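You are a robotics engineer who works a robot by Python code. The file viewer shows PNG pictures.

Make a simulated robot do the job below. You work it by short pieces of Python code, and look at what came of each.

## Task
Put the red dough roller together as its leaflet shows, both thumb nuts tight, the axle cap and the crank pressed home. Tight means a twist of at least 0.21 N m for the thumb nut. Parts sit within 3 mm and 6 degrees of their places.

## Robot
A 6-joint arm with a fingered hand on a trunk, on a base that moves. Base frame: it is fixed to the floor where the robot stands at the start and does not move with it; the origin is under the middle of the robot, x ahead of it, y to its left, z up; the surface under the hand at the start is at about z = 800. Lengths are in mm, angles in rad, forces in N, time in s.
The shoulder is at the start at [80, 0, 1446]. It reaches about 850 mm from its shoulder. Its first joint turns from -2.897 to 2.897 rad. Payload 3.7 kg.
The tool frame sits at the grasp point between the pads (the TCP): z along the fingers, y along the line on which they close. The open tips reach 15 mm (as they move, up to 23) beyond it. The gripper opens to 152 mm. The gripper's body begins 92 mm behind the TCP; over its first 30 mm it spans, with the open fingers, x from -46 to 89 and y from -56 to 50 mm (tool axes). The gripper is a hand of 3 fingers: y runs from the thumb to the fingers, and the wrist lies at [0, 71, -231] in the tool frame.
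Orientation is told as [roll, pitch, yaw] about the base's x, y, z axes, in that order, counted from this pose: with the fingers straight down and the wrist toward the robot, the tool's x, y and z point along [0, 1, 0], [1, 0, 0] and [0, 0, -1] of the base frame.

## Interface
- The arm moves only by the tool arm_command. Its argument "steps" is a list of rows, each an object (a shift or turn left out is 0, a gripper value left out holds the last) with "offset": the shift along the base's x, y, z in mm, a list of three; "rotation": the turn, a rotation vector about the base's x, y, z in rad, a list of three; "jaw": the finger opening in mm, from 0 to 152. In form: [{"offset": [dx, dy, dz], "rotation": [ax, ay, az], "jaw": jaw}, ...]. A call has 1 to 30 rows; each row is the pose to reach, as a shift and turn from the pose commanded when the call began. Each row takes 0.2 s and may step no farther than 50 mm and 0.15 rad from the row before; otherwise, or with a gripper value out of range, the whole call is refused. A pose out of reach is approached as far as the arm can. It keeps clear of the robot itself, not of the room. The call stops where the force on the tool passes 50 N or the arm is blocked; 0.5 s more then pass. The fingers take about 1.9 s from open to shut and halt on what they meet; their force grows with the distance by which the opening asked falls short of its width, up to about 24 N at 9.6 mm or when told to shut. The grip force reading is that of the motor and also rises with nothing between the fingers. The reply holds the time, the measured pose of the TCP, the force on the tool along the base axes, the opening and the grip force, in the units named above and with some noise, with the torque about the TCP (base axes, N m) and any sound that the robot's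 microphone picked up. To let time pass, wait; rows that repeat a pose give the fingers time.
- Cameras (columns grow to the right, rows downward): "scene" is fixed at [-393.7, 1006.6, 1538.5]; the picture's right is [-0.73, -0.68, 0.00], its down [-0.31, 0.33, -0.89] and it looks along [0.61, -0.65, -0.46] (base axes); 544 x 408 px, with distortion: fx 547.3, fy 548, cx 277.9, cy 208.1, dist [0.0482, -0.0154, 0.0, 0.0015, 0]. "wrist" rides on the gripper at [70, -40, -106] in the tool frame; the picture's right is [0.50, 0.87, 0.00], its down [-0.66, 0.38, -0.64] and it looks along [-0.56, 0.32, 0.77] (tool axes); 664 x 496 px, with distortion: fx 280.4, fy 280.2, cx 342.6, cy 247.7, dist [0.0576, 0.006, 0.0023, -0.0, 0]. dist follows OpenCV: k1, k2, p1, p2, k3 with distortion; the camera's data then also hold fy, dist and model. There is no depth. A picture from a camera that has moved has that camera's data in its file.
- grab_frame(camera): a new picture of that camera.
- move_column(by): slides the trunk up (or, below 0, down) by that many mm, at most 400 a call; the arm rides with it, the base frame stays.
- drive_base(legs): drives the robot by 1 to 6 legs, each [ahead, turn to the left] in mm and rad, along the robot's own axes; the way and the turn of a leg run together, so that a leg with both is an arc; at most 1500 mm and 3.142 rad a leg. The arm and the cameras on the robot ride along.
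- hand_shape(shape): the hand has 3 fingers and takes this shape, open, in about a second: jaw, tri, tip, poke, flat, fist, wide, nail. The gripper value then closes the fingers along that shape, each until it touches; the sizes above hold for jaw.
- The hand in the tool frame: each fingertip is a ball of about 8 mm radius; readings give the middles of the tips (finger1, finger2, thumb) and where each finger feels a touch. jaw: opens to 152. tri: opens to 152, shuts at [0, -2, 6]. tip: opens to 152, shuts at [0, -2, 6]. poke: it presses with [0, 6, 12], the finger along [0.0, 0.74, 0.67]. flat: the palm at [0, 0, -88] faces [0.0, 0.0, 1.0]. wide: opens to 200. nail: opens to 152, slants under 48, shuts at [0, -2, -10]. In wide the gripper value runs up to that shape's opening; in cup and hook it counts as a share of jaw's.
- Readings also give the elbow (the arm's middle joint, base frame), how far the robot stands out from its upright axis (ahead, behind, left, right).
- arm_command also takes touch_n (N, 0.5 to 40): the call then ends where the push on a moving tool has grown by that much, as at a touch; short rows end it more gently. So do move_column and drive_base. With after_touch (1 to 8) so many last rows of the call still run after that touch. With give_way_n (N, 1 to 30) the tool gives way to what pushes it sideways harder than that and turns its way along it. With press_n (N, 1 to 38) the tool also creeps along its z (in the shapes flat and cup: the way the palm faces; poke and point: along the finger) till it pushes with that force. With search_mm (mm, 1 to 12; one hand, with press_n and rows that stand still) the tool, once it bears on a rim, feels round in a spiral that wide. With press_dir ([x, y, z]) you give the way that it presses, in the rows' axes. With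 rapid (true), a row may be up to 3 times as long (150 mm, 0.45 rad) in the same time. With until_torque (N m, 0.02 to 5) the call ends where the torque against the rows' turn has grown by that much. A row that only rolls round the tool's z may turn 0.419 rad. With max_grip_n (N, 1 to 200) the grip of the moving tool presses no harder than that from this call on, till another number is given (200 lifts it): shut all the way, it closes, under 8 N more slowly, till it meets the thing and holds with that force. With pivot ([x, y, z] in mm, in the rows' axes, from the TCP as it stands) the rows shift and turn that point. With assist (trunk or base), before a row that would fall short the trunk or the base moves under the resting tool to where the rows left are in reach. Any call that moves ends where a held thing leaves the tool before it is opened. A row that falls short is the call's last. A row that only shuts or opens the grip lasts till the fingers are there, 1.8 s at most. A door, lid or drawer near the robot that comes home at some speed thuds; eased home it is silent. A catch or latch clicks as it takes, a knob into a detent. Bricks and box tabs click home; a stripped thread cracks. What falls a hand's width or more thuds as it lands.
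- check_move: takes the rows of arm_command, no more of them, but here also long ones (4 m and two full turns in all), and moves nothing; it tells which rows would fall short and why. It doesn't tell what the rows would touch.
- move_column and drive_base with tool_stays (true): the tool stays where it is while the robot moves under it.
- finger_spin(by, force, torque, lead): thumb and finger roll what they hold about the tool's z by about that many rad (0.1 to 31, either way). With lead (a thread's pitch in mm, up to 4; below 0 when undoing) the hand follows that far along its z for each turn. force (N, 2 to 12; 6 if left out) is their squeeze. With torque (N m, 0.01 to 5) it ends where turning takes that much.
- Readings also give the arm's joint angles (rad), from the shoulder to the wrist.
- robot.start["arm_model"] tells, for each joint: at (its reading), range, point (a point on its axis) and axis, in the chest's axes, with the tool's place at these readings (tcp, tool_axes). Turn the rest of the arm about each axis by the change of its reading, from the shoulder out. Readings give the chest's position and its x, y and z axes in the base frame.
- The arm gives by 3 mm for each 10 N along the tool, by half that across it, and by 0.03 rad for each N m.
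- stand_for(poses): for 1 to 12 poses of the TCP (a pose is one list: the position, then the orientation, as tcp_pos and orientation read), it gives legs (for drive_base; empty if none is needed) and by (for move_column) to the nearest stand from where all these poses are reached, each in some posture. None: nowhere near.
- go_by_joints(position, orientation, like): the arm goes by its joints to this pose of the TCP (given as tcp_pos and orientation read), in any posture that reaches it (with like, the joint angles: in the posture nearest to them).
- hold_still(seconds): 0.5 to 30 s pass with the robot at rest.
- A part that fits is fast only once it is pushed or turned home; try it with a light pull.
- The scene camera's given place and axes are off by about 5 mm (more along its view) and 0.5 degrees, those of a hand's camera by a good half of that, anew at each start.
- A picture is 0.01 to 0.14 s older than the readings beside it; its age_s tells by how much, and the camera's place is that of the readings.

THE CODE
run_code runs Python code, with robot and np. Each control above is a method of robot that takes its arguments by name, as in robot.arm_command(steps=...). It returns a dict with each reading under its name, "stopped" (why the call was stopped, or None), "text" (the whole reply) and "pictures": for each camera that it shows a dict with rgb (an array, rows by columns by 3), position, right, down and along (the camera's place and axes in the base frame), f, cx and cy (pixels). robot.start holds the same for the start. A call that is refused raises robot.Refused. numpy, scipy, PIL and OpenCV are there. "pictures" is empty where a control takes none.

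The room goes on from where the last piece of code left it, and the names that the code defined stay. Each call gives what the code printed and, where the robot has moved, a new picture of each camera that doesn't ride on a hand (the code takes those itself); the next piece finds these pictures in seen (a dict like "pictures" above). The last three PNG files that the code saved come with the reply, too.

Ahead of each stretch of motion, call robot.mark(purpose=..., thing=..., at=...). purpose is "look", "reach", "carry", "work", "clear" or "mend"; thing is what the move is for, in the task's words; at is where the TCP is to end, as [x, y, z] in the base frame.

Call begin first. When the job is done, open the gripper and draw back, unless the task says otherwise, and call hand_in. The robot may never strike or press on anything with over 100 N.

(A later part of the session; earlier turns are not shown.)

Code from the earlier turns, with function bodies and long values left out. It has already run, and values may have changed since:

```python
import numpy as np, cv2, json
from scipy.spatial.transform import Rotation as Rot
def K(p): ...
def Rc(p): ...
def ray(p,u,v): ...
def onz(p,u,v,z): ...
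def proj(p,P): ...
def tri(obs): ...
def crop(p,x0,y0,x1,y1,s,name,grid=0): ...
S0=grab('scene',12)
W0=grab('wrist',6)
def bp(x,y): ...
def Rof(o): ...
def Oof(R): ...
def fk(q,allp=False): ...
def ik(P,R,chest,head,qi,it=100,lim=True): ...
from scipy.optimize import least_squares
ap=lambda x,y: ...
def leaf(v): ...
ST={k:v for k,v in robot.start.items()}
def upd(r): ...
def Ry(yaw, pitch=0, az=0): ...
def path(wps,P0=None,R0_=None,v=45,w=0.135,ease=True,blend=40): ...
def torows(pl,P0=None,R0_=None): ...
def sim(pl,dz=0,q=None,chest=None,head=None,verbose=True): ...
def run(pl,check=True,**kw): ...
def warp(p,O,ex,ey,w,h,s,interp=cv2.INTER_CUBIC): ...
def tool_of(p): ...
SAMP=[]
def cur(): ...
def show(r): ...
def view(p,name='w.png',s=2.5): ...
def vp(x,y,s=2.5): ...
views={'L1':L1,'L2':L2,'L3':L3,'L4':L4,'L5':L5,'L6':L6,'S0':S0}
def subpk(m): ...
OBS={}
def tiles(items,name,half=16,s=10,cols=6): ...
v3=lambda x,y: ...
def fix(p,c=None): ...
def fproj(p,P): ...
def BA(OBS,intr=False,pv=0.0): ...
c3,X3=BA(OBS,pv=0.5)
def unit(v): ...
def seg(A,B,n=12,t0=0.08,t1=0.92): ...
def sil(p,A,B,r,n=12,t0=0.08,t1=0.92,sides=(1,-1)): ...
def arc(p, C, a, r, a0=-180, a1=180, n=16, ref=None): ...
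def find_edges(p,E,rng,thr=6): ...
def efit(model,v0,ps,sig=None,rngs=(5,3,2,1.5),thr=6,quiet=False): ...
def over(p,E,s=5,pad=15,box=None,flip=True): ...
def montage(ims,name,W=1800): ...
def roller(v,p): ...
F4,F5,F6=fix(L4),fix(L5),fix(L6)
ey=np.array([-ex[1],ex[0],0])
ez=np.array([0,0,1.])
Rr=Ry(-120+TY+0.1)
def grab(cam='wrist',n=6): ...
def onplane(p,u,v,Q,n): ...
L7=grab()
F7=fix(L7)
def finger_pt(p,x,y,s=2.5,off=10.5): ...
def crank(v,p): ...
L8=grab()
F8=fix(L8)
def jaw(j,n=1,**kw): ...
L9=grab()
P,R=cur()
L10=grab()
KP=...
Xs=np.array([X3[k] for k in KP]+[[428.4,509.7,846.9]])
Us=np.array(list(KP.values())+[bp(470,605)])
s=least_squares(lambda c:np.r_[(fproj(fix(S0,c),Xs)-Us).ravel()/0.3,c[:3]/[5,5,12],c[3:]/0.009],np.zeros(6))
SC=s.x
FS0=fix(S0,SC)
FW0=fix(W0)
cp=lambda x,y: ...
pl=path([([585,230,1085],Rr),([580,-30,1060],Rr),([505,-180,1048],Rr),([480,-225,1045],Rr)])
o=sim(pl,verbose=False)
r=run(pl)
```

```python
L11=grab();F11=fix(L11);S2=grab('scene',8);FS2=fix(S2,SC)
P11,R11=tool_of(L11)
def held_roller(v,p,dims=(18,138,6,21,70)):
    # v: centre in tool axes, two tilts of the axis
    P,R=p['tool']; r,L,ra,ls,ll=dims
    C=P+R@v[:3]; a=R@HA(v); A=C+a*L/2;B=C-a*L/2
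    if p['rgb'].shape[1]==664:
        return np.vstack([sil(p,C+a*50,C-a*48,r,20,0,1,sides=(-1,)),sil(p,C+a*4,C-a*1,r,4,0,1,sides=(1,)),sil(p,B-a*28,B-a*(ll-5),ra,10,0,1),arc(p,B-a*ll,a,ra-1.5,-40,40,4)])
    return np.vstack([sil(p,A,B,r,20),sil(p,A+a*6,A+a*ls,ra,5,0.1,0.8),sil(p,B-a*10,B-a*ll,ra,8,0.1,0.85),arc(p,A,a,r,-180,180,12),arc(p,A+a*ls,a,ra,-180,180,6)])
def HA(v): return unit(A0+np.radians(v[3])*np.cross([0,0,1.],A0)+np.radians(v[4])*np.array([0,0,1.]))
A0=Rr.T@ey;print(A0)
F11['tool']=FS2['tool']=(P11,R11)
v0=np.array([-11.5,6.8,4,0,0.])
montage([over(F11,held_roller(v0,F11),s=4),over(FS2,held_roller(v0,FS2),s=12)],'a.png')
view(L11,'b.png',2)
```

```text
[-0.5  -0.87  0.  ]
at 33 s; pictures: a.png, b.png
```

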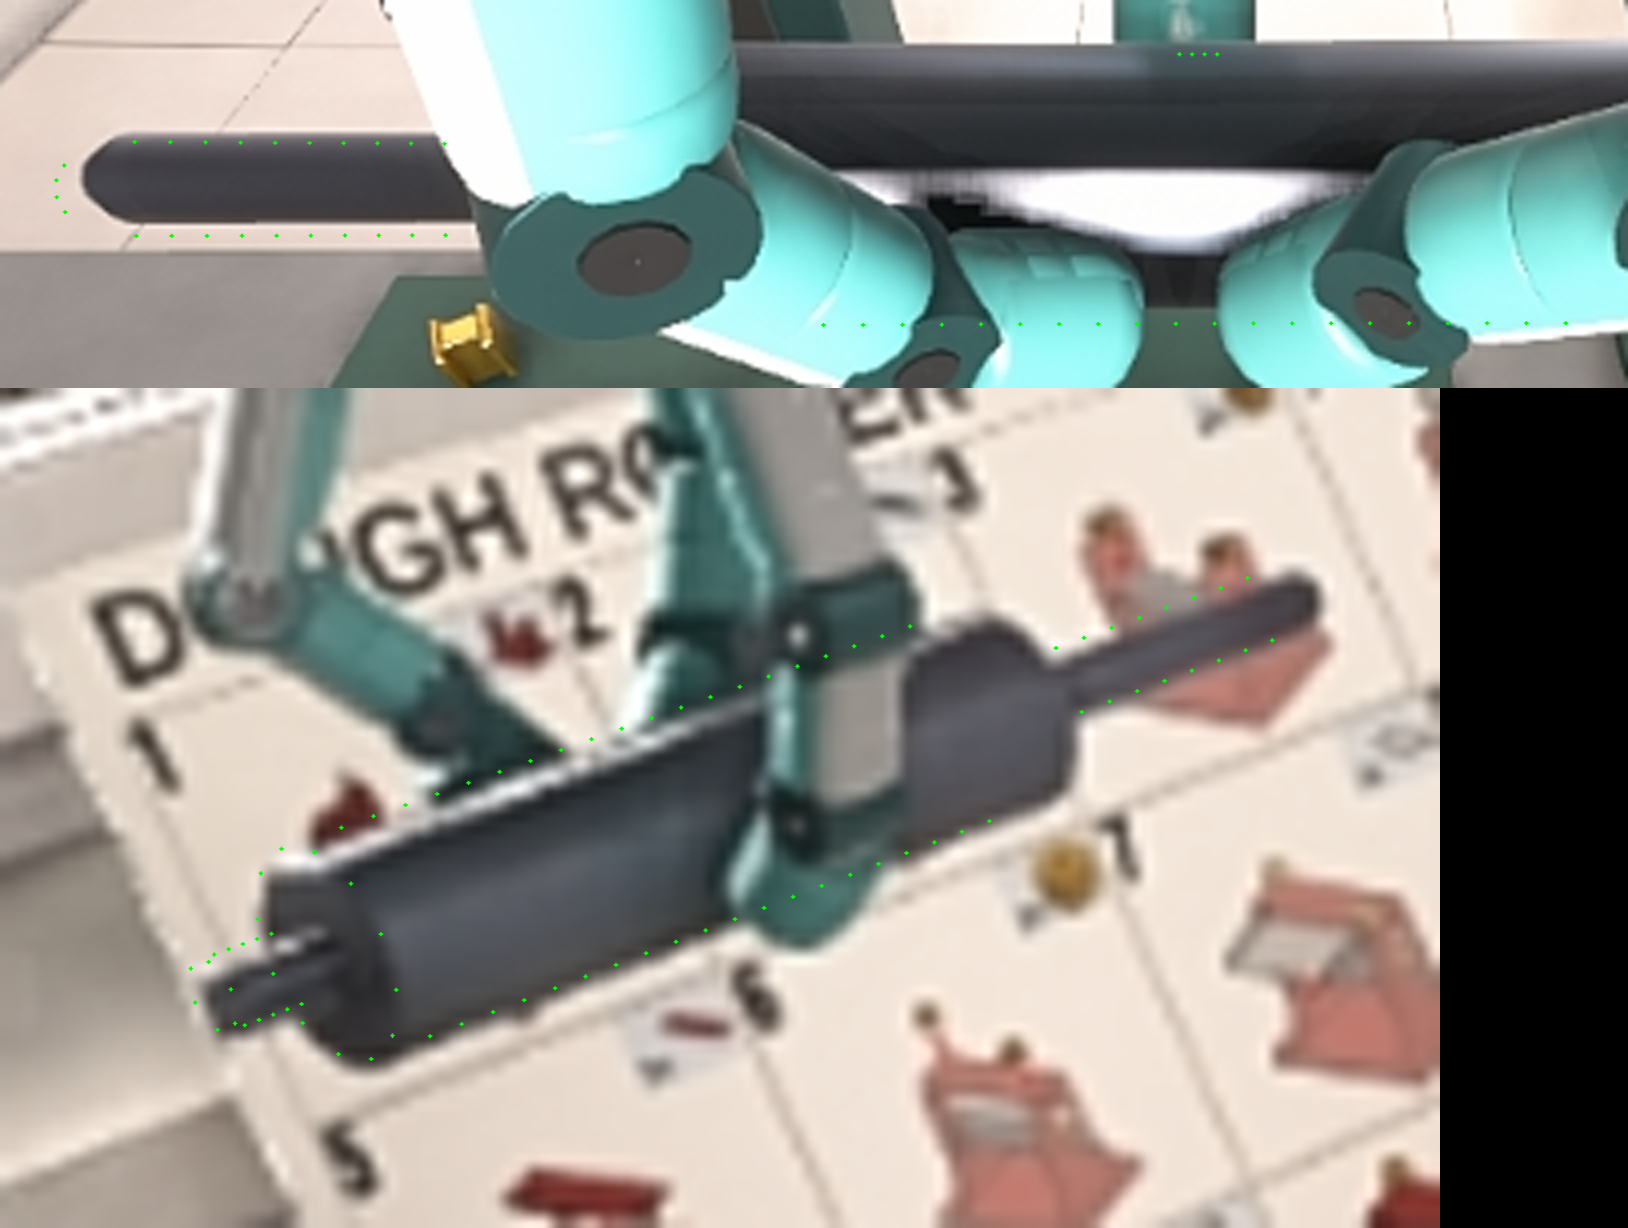

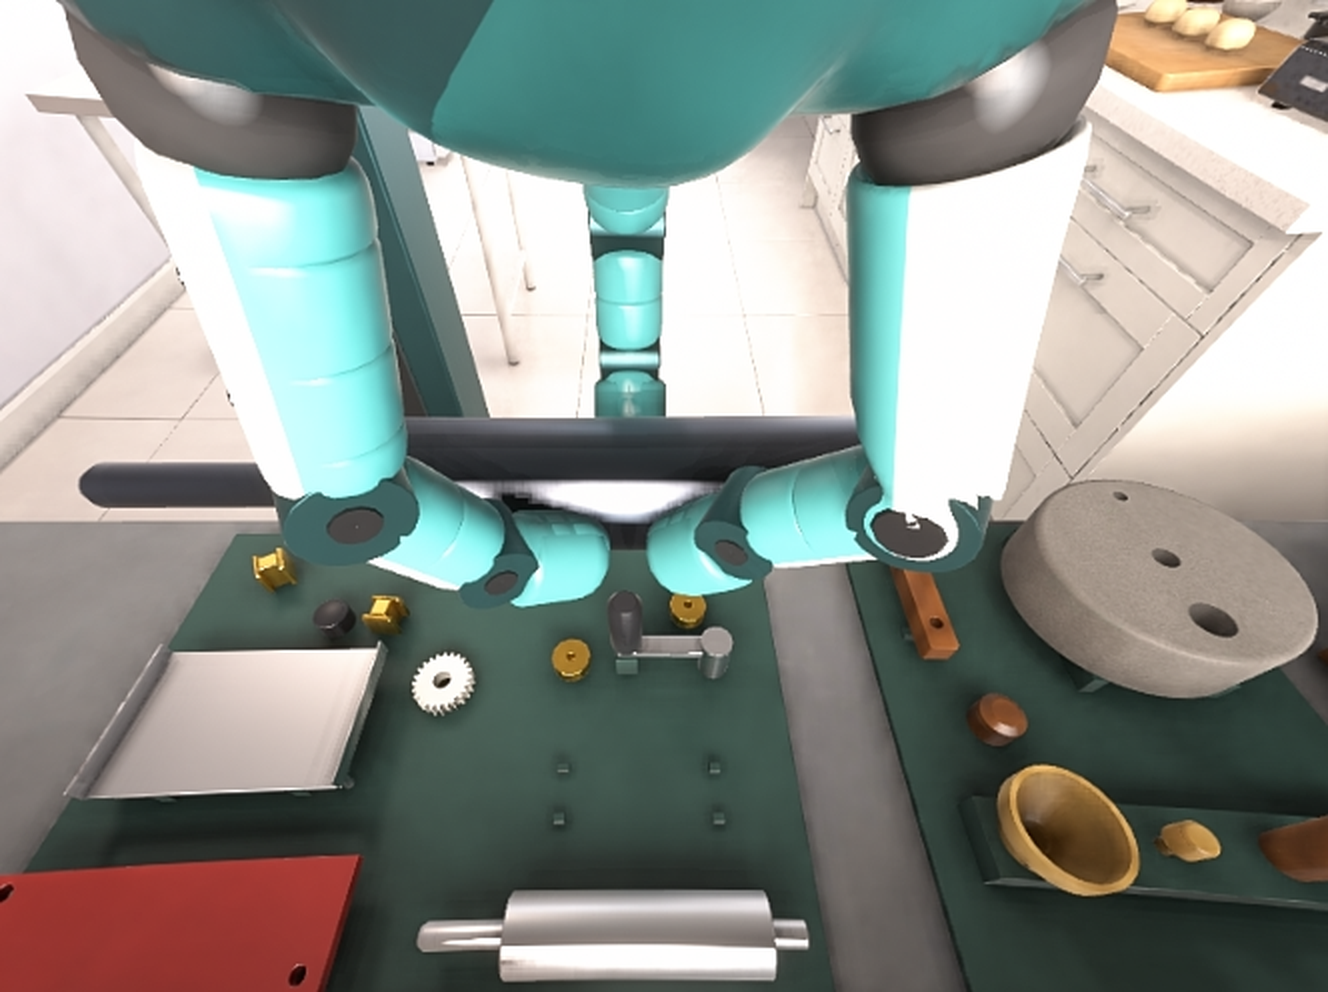

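```python
def handmask(p):
    im=cv2.GaussianBlur(p['rgb'],(0,0),1).astype(int);r,g,b=im[...,0],im[...,1],im[...,2]
    m=((g-r>28)&(b-r>22)).astype(np.uint8)
    return cv2.dilate(m,np.ones((7,7),np.uint8))
for p in (F4,F5,F6,F7,F8,F11): p['mask']=handmask(p)
def roller2(v,p):
    x,y,z,yaw,r,L,ra,ls,ll,re,lc=v
    C=np.array([x,y,z]);a=np.array([-np.sin(np.radians(yaw)),np.cos(np.radians(yaw)),0])
    A=C+a*L/2;B=C-a*L/2
    E=[sil(p,A,B,r,20),sil(p,B-a*35,B-a*(ll-lc),ra,8,0.1,0.9),arc(p,A,a,r,-70,70,12),arc(p,B,a,r,-70,70,12),arc(p,B-a*ll,a,re,-35,35,7)]
    if p is not F8: E+=[sil(p,A+a*6,A+a*ls,ra,5,0.1,0.8),arc(p,A+a*ls,a,ra,-50,50,5)]
    return np.vstack(E)
vd2=efit(roller2,[521.3,461.7,830.2,4.5,18,138,6,21,70,4,4],[F4,F5,F6,F7,F8],sig=[5,5,5,2,1,3,1,3,5,2,.01],rngs=(2.5,2,1.5))
montage([over(p,roller2(vd2,p),s=4) for p in (F4,F5,F7,F8)],'a.png')
def held_roller(v,p):
    P,R=p['tool']; r,L,ra,ls,ll,re=DIM
    C=P+R@v[:3]; a=R@HA(v); A=C+a*L/2;B=C-a*L/2
    if p['rgb'].shape[1]==664:
        return np.vstack([sil(p,C+a*50,C-a*48,r,30,0,1,sides=(1,)),sil(p,C+a*3,C-a*2,r,5,0,1,sides=(-1,)),sil(p,B-a*28,B-a*(ll-5),ra,12,0,1),arc(p,B-a*ll,a,re,-35,35,7)])
    return np.vstack([sil(p,A,B,r,20),sil(p,A+a*6,A+a*ls,ra,5,0.1,0.8),sil(p,B-a*10,B-a*ll,ra,8,0.1,0.85),arc(p,A,a,r,-180,180,12),arc(p,A+a*ls,a,ra,-180,180,6)])
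DIM=vd2[4:10]
vh=efit(held_roller,[-14,6,4,0,0.],[F11],sig=[5,5,5,3,3],rngs=(6,4,2,1.5))
montage([over(F11,held_roller(vh,F11),s=4),over(FS2,held_roller(vh,FS2),s=12)],'b.png')
```

```text
fit [521.01 461.73 830.21   4.44  17.87 137.56   5.65  20.2   69.81   5.13   4.  ] 
  sd [0.07 0.04 0.16 0.02 0.03 0.13 0.04 0.11 0.25 0.31 0.01] n 369 med px 0.45 inl 0.69
fit [-14.45   1.9    1.77  -0.37   0.28] 
  sd [1.74 1.02 1.6  0.91 0.83] n 51 med px 0.17 inl 1.00
at 33 s; pictures: a.png, b.png
```

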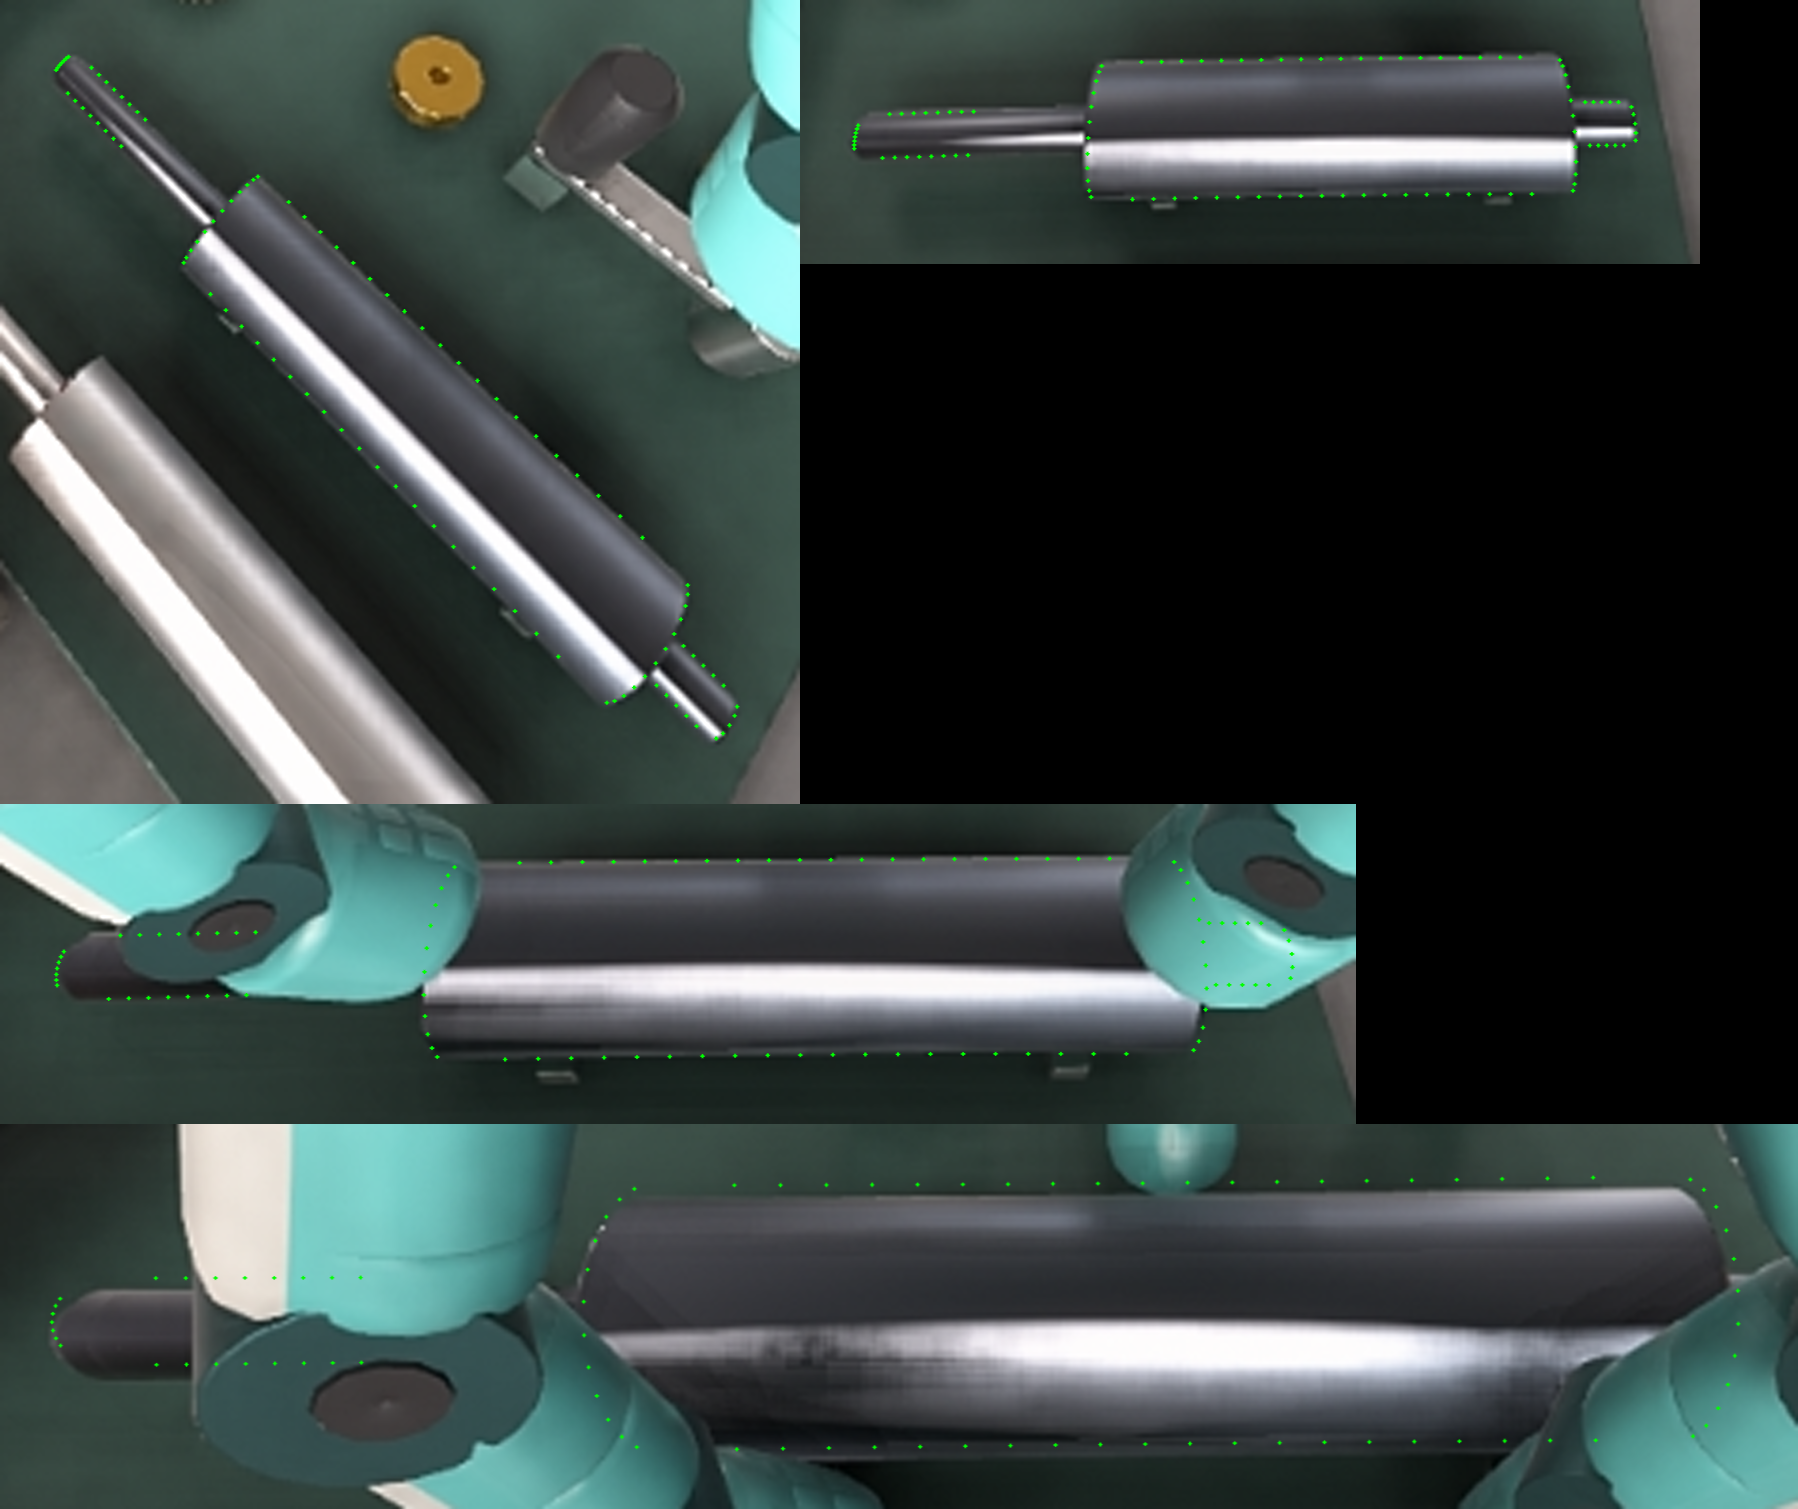

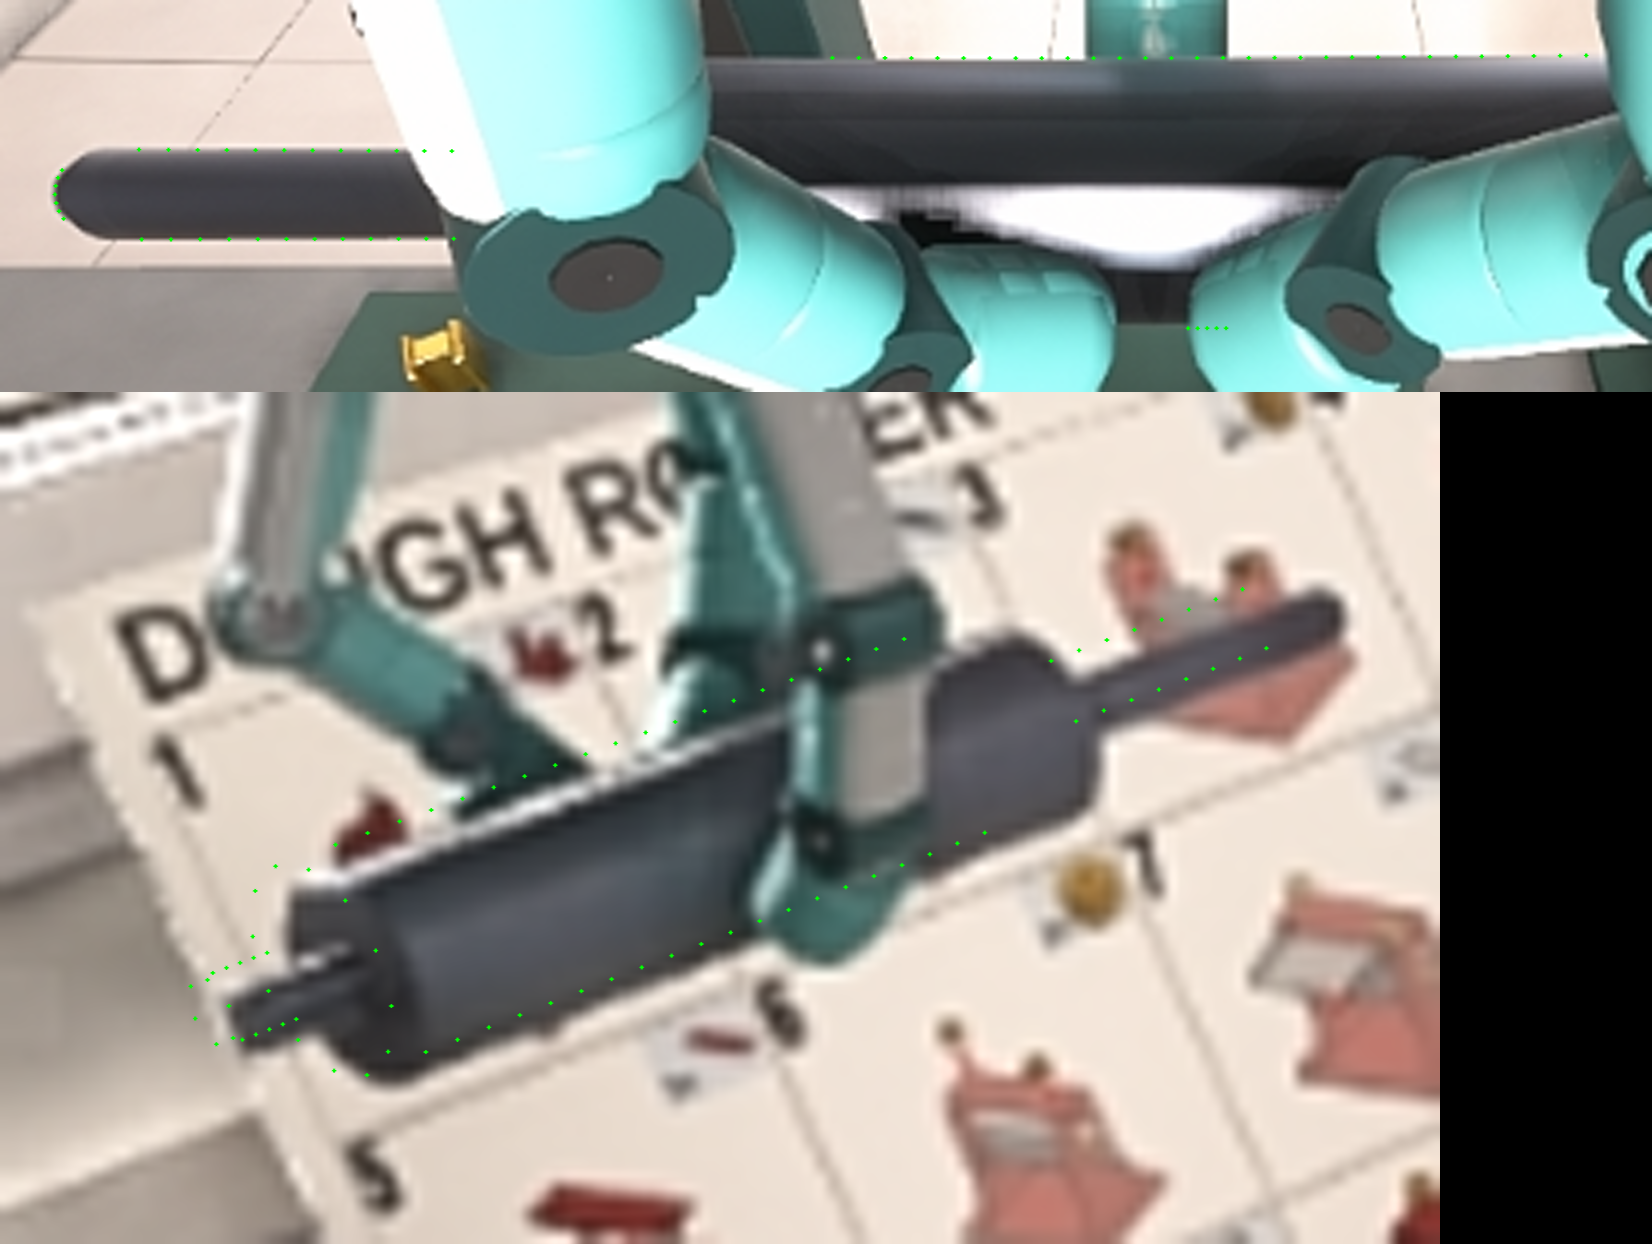

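```python
views.update(L7=L7,L8=L8,L9=L9,L10=L10,L11=L11)
def circ_obs(p,C,a,rs,rngs=(4,2.5,1.5),ang=(-180,180)):
    R=Rc(p)
    m=lambda v,p:np.vstack([arc(p,C+v[0]*R[0]+v[1]*R[1],a,r,*ang,n=28) for r in rs])
    v=efit(m,[0,0],[p],sig=[5,5],rngs=rngs,quiet=True)
    uv,n,ok=find_edges(p,m(v,p),1.5); d=((uv-fproj(p,m(v,p)[:,:3]))*n).sum(1)
    return fproj(p,C+v[0]*R[0]+v[1]*R[1])[0],np.mean(ok&(np.abs(d)<0.8)),m(v,p)
FE={'nut1':(X3['nut1'],[12.8]),'nut2':(X3['nut2'],[12.8]),'gear1':(X3['gear1'],[6.2]),'gear2':(X3['gear2'],[6.2]),'hub':(np.array([428.4,509.7,846.9]),[10])}
items=[];ims=[];NEW={}
for n,(C,rs) in FE.items():
    for k in ['L4','L5','L6','L7','L8','L9','L10','L11']:
        p=fix(views[k]);p['mask']=handmask(p)
        try: uv,q,E=circ_obs(p,C,ez,rs)
        except Exception as e: continue
        if q>0.4:
            NEW[n,k]=uv;im=over(p,E,s=5,pad=4).copy();cv2.putText(im,n+k+' %.2f'%q,(2,12),0,0.45,(255,255,0),1);ims.append(im)
montage(ims,'a.png')
```

```text
at 33 s; pictures: a.png
```

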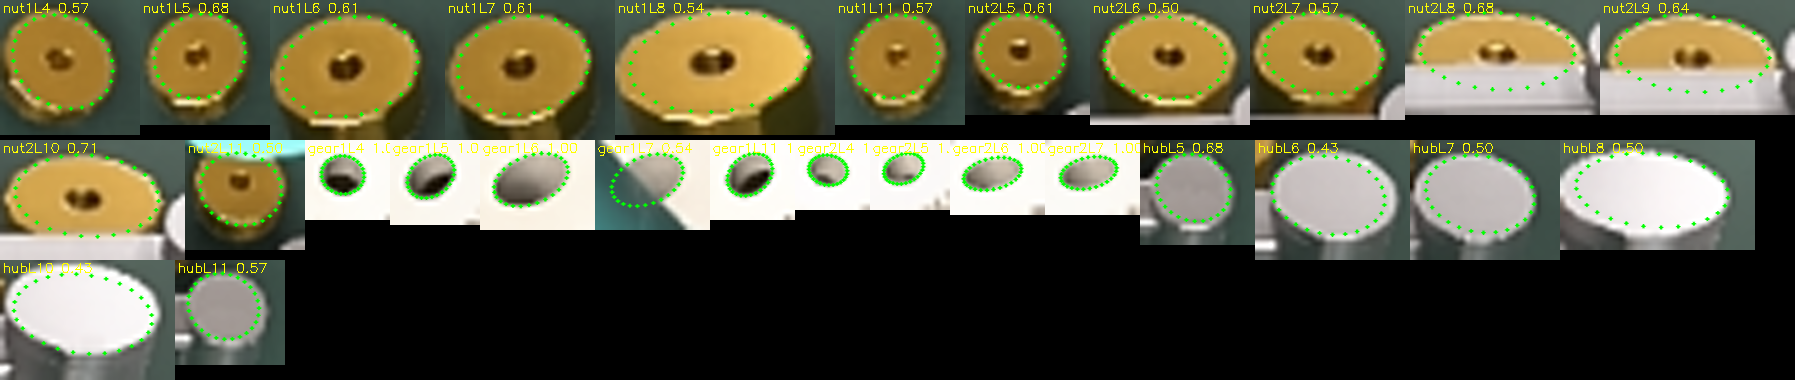

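```python
FE={'nut1':(X3['nut1'],[13.8]),'nut2':(X3['nut2'],[13.8]),'gear1':(X3['gear1'],[6.2]),'gear2':(X3['gear2'],[6.2]),'hub':(np.array([428.4,509.7,846.9]),[11.0])}
ims=[];NEW={}
for n,(C,rs) in FE.items():
    for k in ['L4','L5','L6','L7','L8','L9','L10','L11']:
        p=fix(views[k]);p['mask']=handmask(p)
        try: uv,q,E=circ_obs(p,C,ez,rs,rngs=(4,3,2,1.5))
        except Exception as e: continue
        if q>0.6 and (n,k) not in [('nut2','L8'),('nut2','L9'),('nut2','L11'),('gear1','L7')]:
            NEW[n,k]=uv;im=over(p,E,s=5,pad=4).copy();cv2.putText(im,n+k+' %.2f'%q,(2,12),0,0.45,(255,255,0),1);ims.append(im)
montage(ims,'a.png')
for n in FE: OBS[n]={k:uv for (m,k),uv in NEW.items() if m==n}
print({n:list(OBS[n]) for n in FE})
v2=lambda x,y:vp(x,y,2)
c4,X4=BA(OBS); print({k:v for k,v in X4.items() if not k.startswith('lf')})
c5,X5=BA(OBS,pv=0.7); print({k:v for k,v in X5.items() if not k.startswith('lf')})
print(np.array([s[0] for s in SAMP]).mean(0),np.array([s[0] for s in SAMP]).std(0),np.degrees(np.array([s[1] for s in SAMP]).std(0)))
```

```text
{'nut1': ['L4', 'L5', 'L6', 'L7', 'L8', 'L9', 'L10', 'L11'], 'nut2': ['L5', 'L6', 'L7', 'L10'], 'gear1': ['L4', 'L5', 'L6', 'L11'], 'gear2': ['L4', 'L5', 'L6', 'L7'], 'hub': ['L5', 'L6', 'L7', 'L8', 'L9', 'L10', 'L11']}
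cal [-0.58 -0.39 -4.25] [-0.07 -0.19  0.23] [] sd [0.51 1.01 0.52] [0.07 0.07 0.06]
L1 71 rms px 0.54; L10 3 rms px 0.27; L11 3 rms px 0.89; L2 88 rms px 0.96; L3 80 rms px 0.30; L4 5 rms px 0.75; L5 6 rms px 0.63; L6 5 rms px 0.81; L7 4 rms px 0.27; L8 2 rms px 0.77; L9 2 rms px 0.66; 
{'covL': array([616.1 , 301.67, 843.75]), 'covR': array([590.65, 139.65, 840.79]), 'nut1': array([440.19, 403.55, 826.38]), 'nut2': array([389.85, 487.43, 825.57]), 'gear1': array([461.03, 314.93, 820.29]), 'gear2': array([353.59, 277.86, 819.53]), 'hub': array([428.7 , 507.29, 846.93])}
cal [-2.69 -1.07 -5.54] [-0.27 -0.07  0.29] [] sd [1.05 1.93 1.71] [0.13 0.18 0.2 ]
[[ 0.39 -0.57  0.32 -0.01  0.02  0.01]
 [-0.2  -0.32 -0.12  0.02 -0.01 -0.  ]
 [ 0.62  0.45  0.02 -0.04  0.06  0.01]
 [-0.14  0.36 -0.69 -0.01 -0.04 -0.04]
 [-0.11  0.02  0.12  0.02 -0.    0.03]
 [-0.1   0.49  0.01 -0.03 -0.   -0.01]
 [-0.23 -0.52  0.37  0.02 -0.03  0.01]
 [ 0.83 -0.01 -0.38 -0.    0.04  0.  ]
 [-0.12 -0.31 -0.52  0.02  0.   -0.02]
 [-0.12  0.62  0.32 -0.02 -0.01  0.  ]
 [-0.62 -0.21  0.16  0.01 -0.02  0.01]]
L1 71 rms px 0.05; L10 3 rms px 0.03; L11 3 rms px 0.04; L2 88 rms px 0.17; L3 80 rms px 0.06; L4 5 rms px 0.04; L5 6 rms px 0.07; L6 5 rms px 0.03; L7 4 rms px 0.06; L8 2 rms px 0.06; L9 2 rms px 0.02; 
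{'covL': array([616.42, 300.79, 841.09]), 'covR': array([589.76, 137.57, 840.47]), 'nut1': array([439.39, 404.87, 826.24]), 'nut2': array([390.46, 489.22, 826.56]), 'gear1': array([460.57, 314.48, 820.57]), 'gear2': array([353.35, 278.52, 820.78]), 'hub': array([429.43, 509.26, 847.89])}
[-0.17  0.95  0.35] [0.79 1.06 0.68] [0.08 0.08 0.08]
at 33 s; pictures: a.png
```

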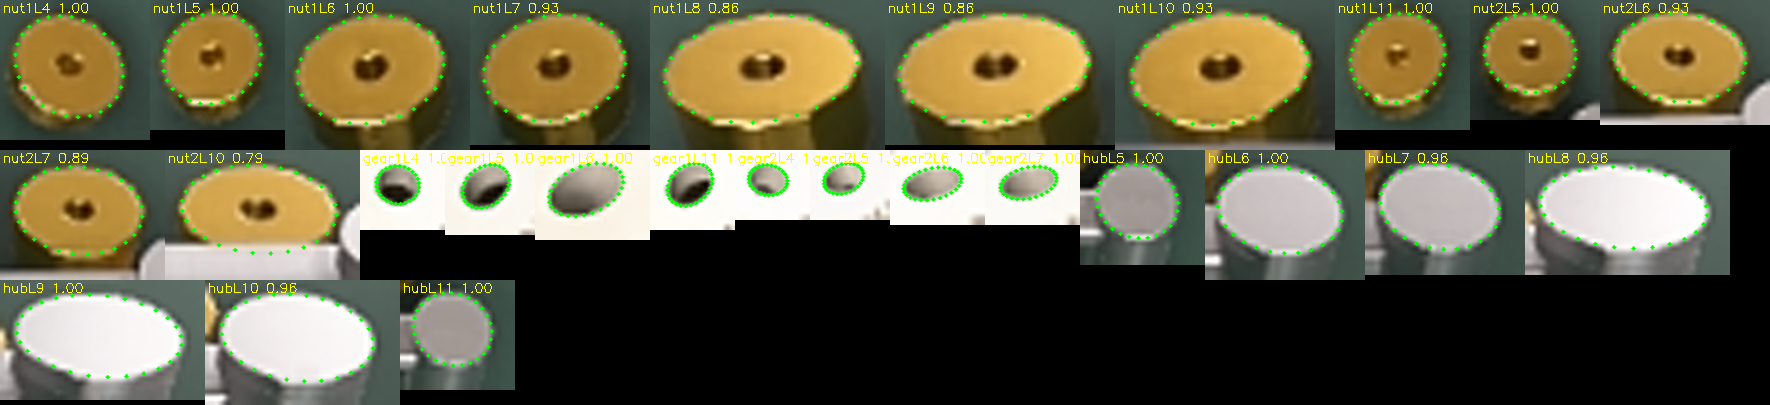

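```python
CAL=c5.copy()
def shifted(p,d):
    q=dict(p);q['position']=p['position']+d[:3]
    if len(d)>3:
        M=Rc(p)@Rot.from_rotvec(d[3:6]).as_matrix().T;q['right'],q['down'],q['along']=M
    return q
def efitv(model,v0,ps,sig,rngs=(4,2.5,1.5,1.5),thr=6,sp=0.5,sr=0.001,quiet=False,D0=None):
    v0=np.array(v0,float);n=len(v0);sig=np.array(sig,float)
    sps=[np.array([1,1,1,0,0,0])*(sp if p['rgb'].shape[1]==664 else 4)+np.array([0,0,0,1,1,1])*(sr if p['rgb'].shape[1]==664 else 0.002) for p in ps]
    S=np.r_[sig,np.concatenate(sps)];x0=np.r_[v0,np.zeros(6*len(ps))];x=x0.copy()
    if D0 is not None: x[n:]=np.ravel(D0)
    def vw(x): return [shifted(p,x[n+6*i:n+6*i+6]) for i,p in enumerate(ps)]
    for rng in rngs:
        M=[find_edges(p,model(x[:n],p),rng,thr) for p in vw(x)]
        def res(x): return np.concatenate([(((fproj(p,model(x[:n],p)[:,:3])-m[0])*m[1]).sum(1))[m[2]]/0.3 for p,m in zip(vw(x),M)])
        def res2(x):
            r=res(x); return np.r_[np.sign(r)*np.sqrt(2*np.log1p(r*r/2)+1e-12),(x-x0)/S]
        s=least_squares(res2,x,x_scale=np.minimum(S,1),max_nfev=15);x=s.x
    r=res(x)*0.3;sd=np.sqrt(np.diag(np.linalg.inv(s.jac.T@s.jac)))
    if not quiet: print('fit',x[:n],'\n  sd',sd[:n],'n',len(r),'med px %.2f'%np.median(np.abs(r)),'inl %.2f'%np.mean(np.abs(r)<0.7),'\n  views',x[n:].reshape(-1,6)[:,:3].round(1).tolist())
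    return x[:n],vw(x)
def mk(p,name=None):
    q=fix(p);q['mask']=handmask(q);q['tool']=tool_of(p);q['name']=name;return q
FF={k:mk(views[k],k) for k in ['L2','L3','L4','L5','L6','L7','L8','L9','L10','L11']}
def roller2(v,p):
    x,y,z,yaw,r,L,ra,ls,ll,re,lc=v
    C=np.array([x,y,z]);a=np.array([-np.sin(np.radians(yaw)),np.cos(np.radians(yaw)),0])
    A=C+a*L/2;B=C-a*L/2
    E=[sil(p,A,B,r,20),sil(p,B-a*(35 if p['name']!='L8' else 55),B-a*(ll-lc),ra,8,0.1,0.9),arc(p,A,a,r,-70,70,12),arc(p,B,a,r,-70,70,12),arc(p,B-a*ll,a,re,-35,35,7)]
    if p['name']!='L8': E+=[sil(p,A+a*6,A+a*ls,ra,5,0.1,0.8),arc(p,A+a*ls,a,ra,-50,50,5)]
    return np.vstack(E)
vd2,ps=efitv(roller2,[521.6,461.7,831,4.4,18,138,6,21,70,4,4],[FF[k] for k in ['L4','L5','L6','L7','L8']],sig=[5,5,5,2,1,3,1,3,5,2,.01],rngs=(4,2.5,2,1.5))
montage([over(p,roller2(vd2,p),s=4) for p in ps[1:]],'a.png')
DIM=vd2[4:10]
def held_roller(v,p):
    P,R=p['tool']; r,L,ra,ls,ll,re=DIM
    C=P+R@v[:3]; a=R@HA(v); A=C+a*L/2;B=C-a*L/2
    Cm=C-a*((C-P)@a)
    return np.vstack([sil(p,Cm+a*52,Cm-a*52,r,30,0,1,sides=(1,)),sil(p,Cm+a*2.5,Cm-a*3.5,r,8,0,1,sides=(-1,)),sil(p,B-a*28,B-a*(ll-5),ra,12,0,1),arc(p,B-a*ll,a,re,-35,35,7)])
p=FF['L11'];p['mask']=None
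vh=efit(held_roller,[-14,6,4,0,0.],[p],sig=[5,5,5,3,3],rngs=(6,4,2,1.5))
montage([over(p,held_roller(vh,p),s=4)],'b.png')
print('across',vh[:3]@np.cross([0,0,1.],A0),'along',vh[:3]@A0)
```

```text
fit [520.3  461.18 827.88   4.44  18.12 138.44   5.94  20.03  70.43   4.55   4.  ] 
  sd [0.34 0.26 0.63 0.03 0.05 0.34 0.03 0.11 0.28 0.32 0.01] n 399 med px 0.16 inl 0.93 
  views [[-0.5, -0.2, 0.6], [0.1, 0.3, -0.8], [0.4, -0.7, 0.2], [0.8, 0.4, 0.3], [-0.8, 0.2, -0.2]]
fit [-15.62   7.82   5.56  -0.39   0.16] 
  sd [0.41 0.65 0.21 0.24 0.26] n 68 med px 0.11 inl 1.00
across -17.43977785123984 along 1.009485533428551
at 33 s; pictures: a.png, b.png
```

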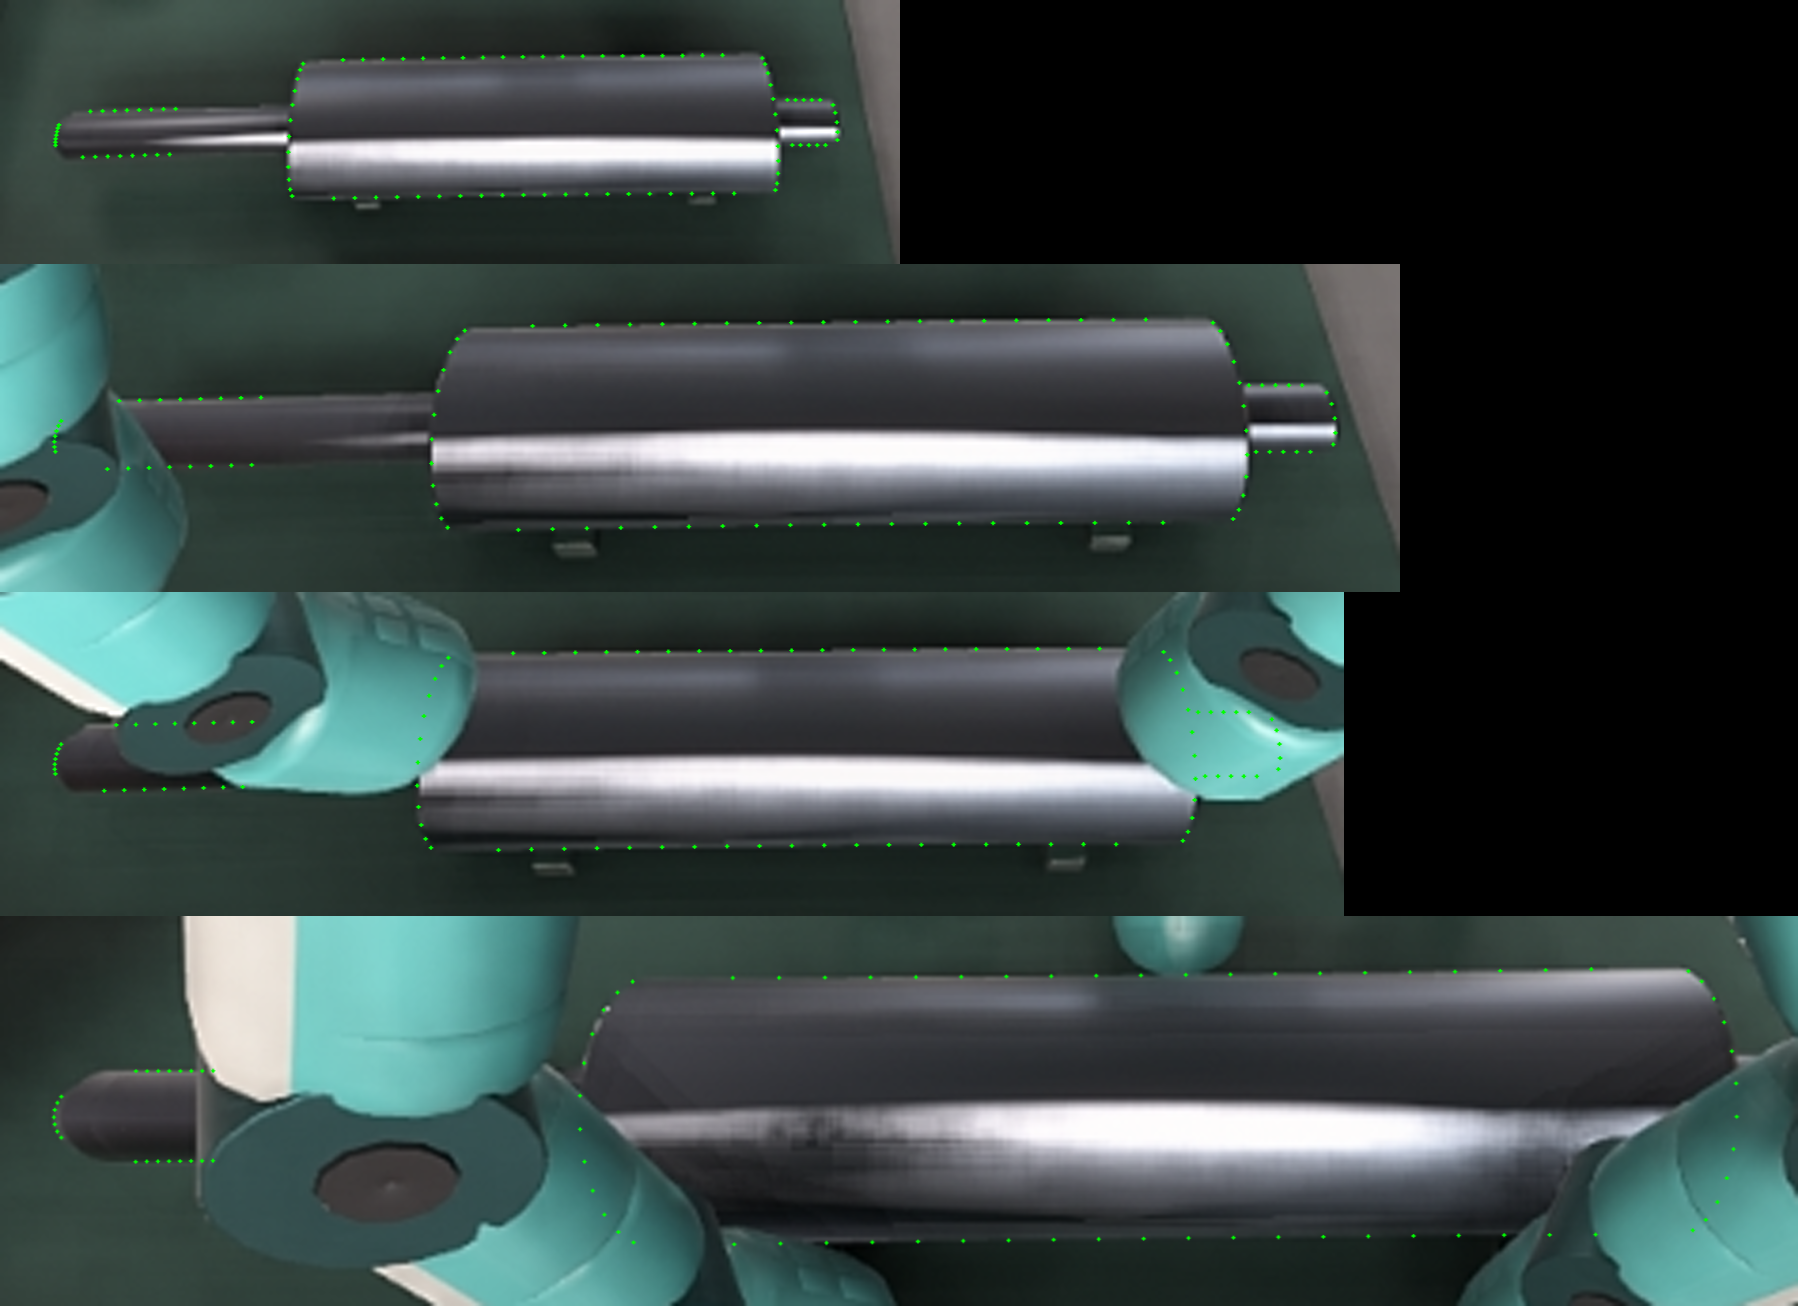

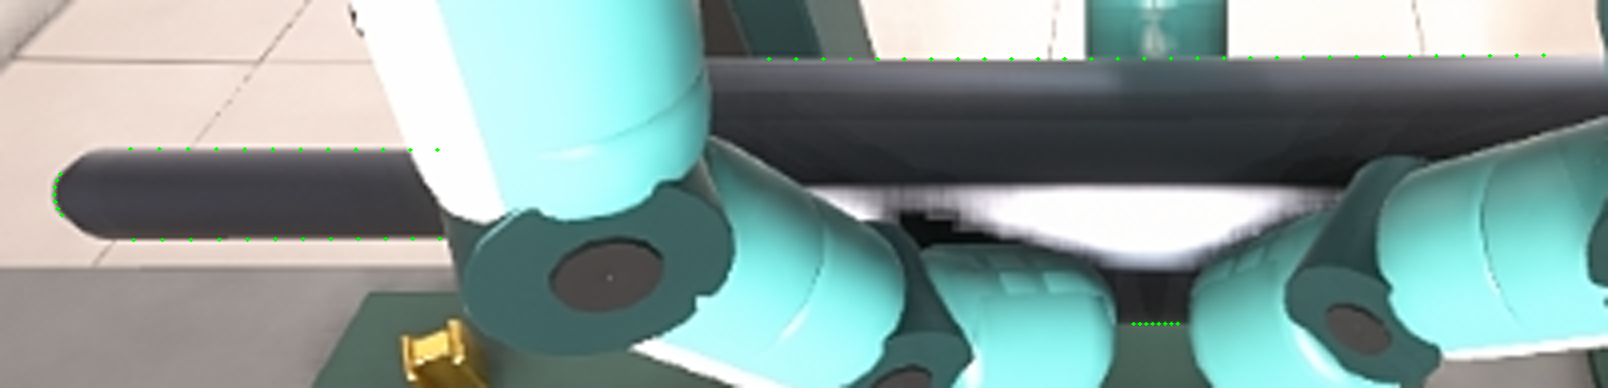

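```python
pl=path([([585,230,1085],Rr),([585,-30,1055],Rr),([520,-180,1040],Rr),([495,-225,1035],Rr)])
r=run(pl)
if r:
    print(ST['fingertips'])
    views['A1']=grab();view(views['A1'],'a.png',2.5)
```

```text
t 37.3 stop None Pcam [ 495.75 -228.   1037.24] Ocam [   0.03    0.03 -115.88] P [496.6, -227.7, 1035.5] F [0.4, 0.6, -4.1] T [0.0, -0.06, -0.03] w 38.9 g 23.9 q [ 0.65  0.61  1.31  0.75 -1.96  1.66] chest [0.5, 0.2, 1470.4]
   > touch: [[7.8, 8.1, 3.1], [-29.2, 16.6, 6.0], [-5.2, -12.3, 0.9]]
[[11.6, 7.8, 1.5], [-33.5, 19.3, 6.7], [-0.6, -14.3, 0.1]]
at 37 s; pictures: scene, a.png
```

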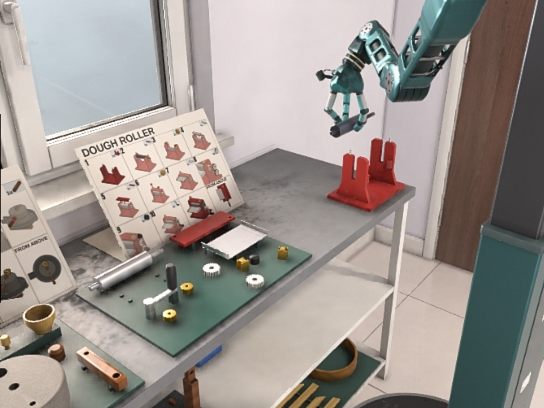

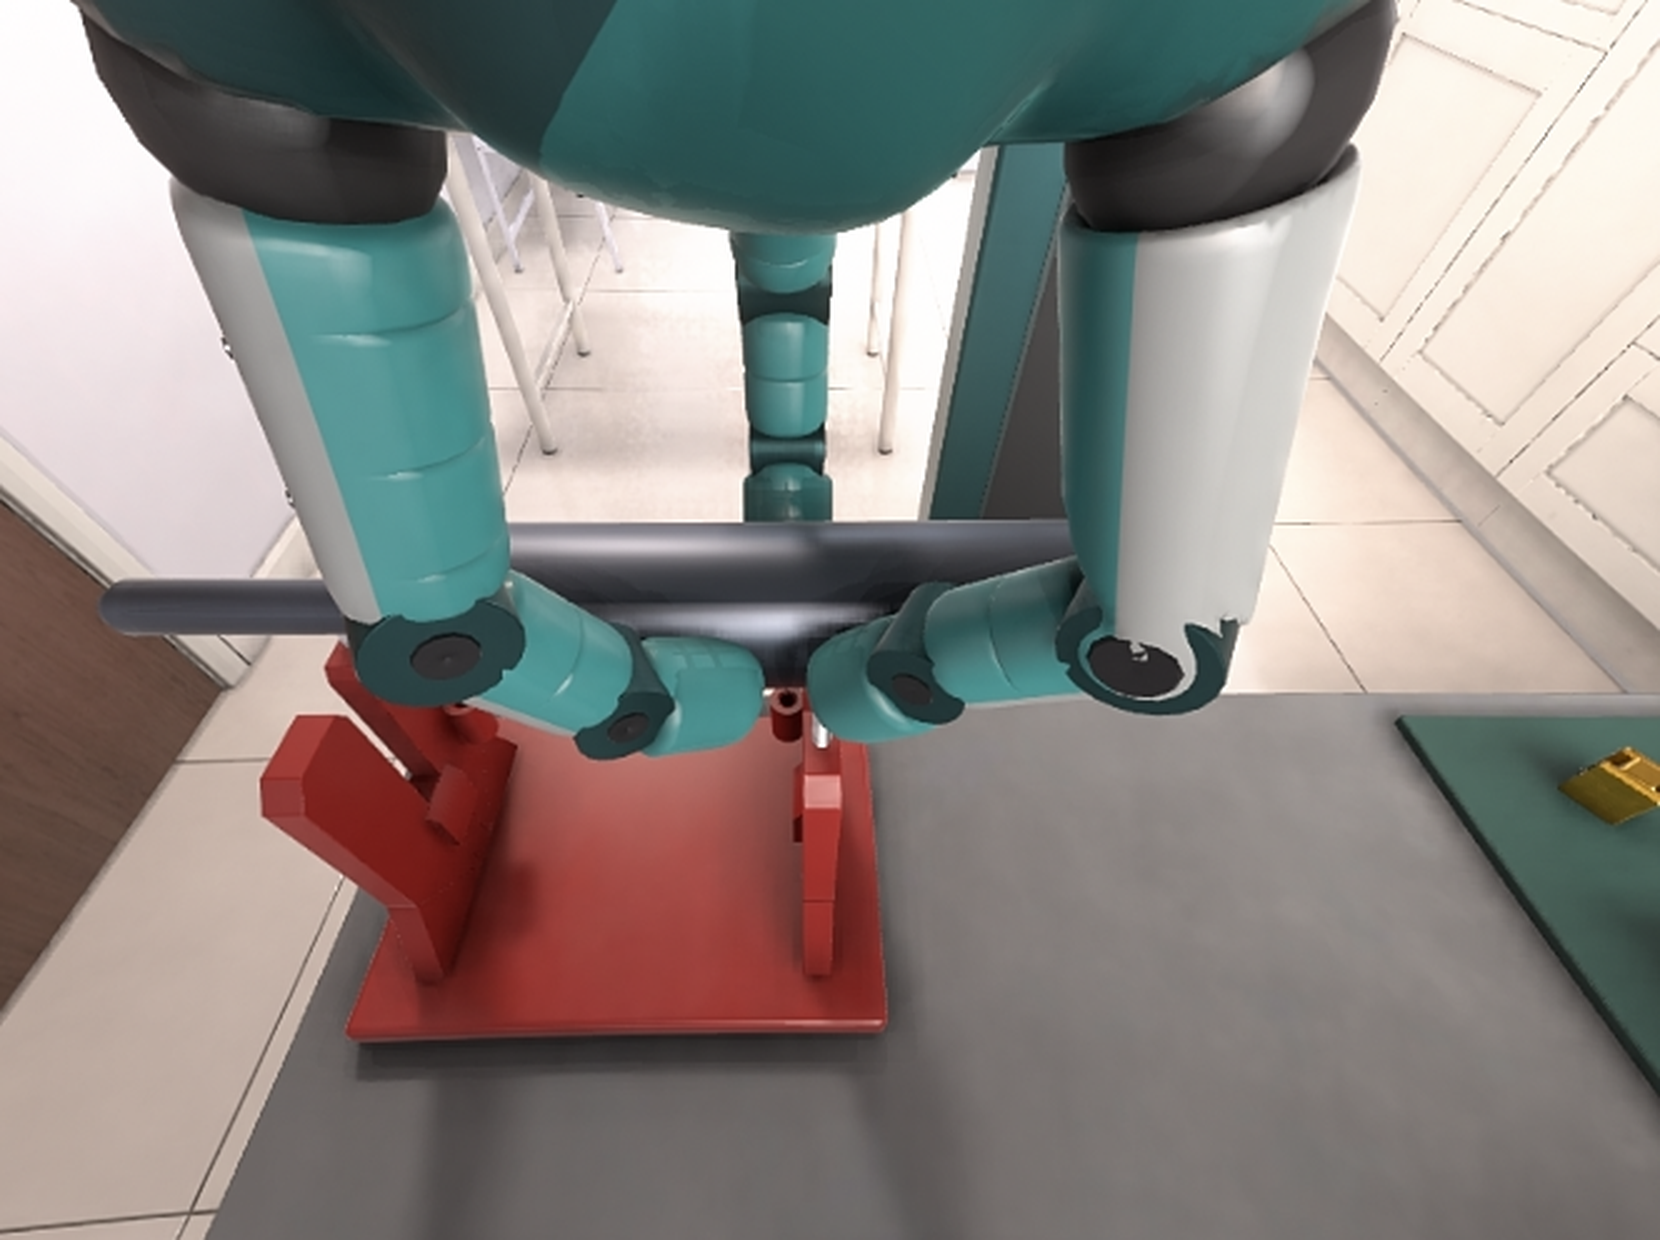

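```python
r=run(path([([452,-294,1024],Rr)]))
if r:
    views['A2']=grab();view(views['A2'],'a.png',2.5)
    crop(views['A2']['rgb'][::-1,::-1],160,260,480,460,5.5,'b.png',20)
```

```text
t 38.7 stop None Pcam [ 451.48 -293.1  1023.27] Ocam [   0.03   -0.01 -115.27] P [451.0, -295.3, 1023.4] F [1.1, -0.1, -4.6] T [0.0, -0.07, 0.01] w 38.9 g 24.1 q [ 0.81  0.64  1.2   0.73 -2.02  1.47] chest [0.3, -0.3, 1470.4]
   > touch: [[7.8, 9.7, 3.3], [-29.8, 16.9, 6.3], [-4.5, -11.6, 2.0]]
at 39 s; pictures: scene, a.png, b.png
```

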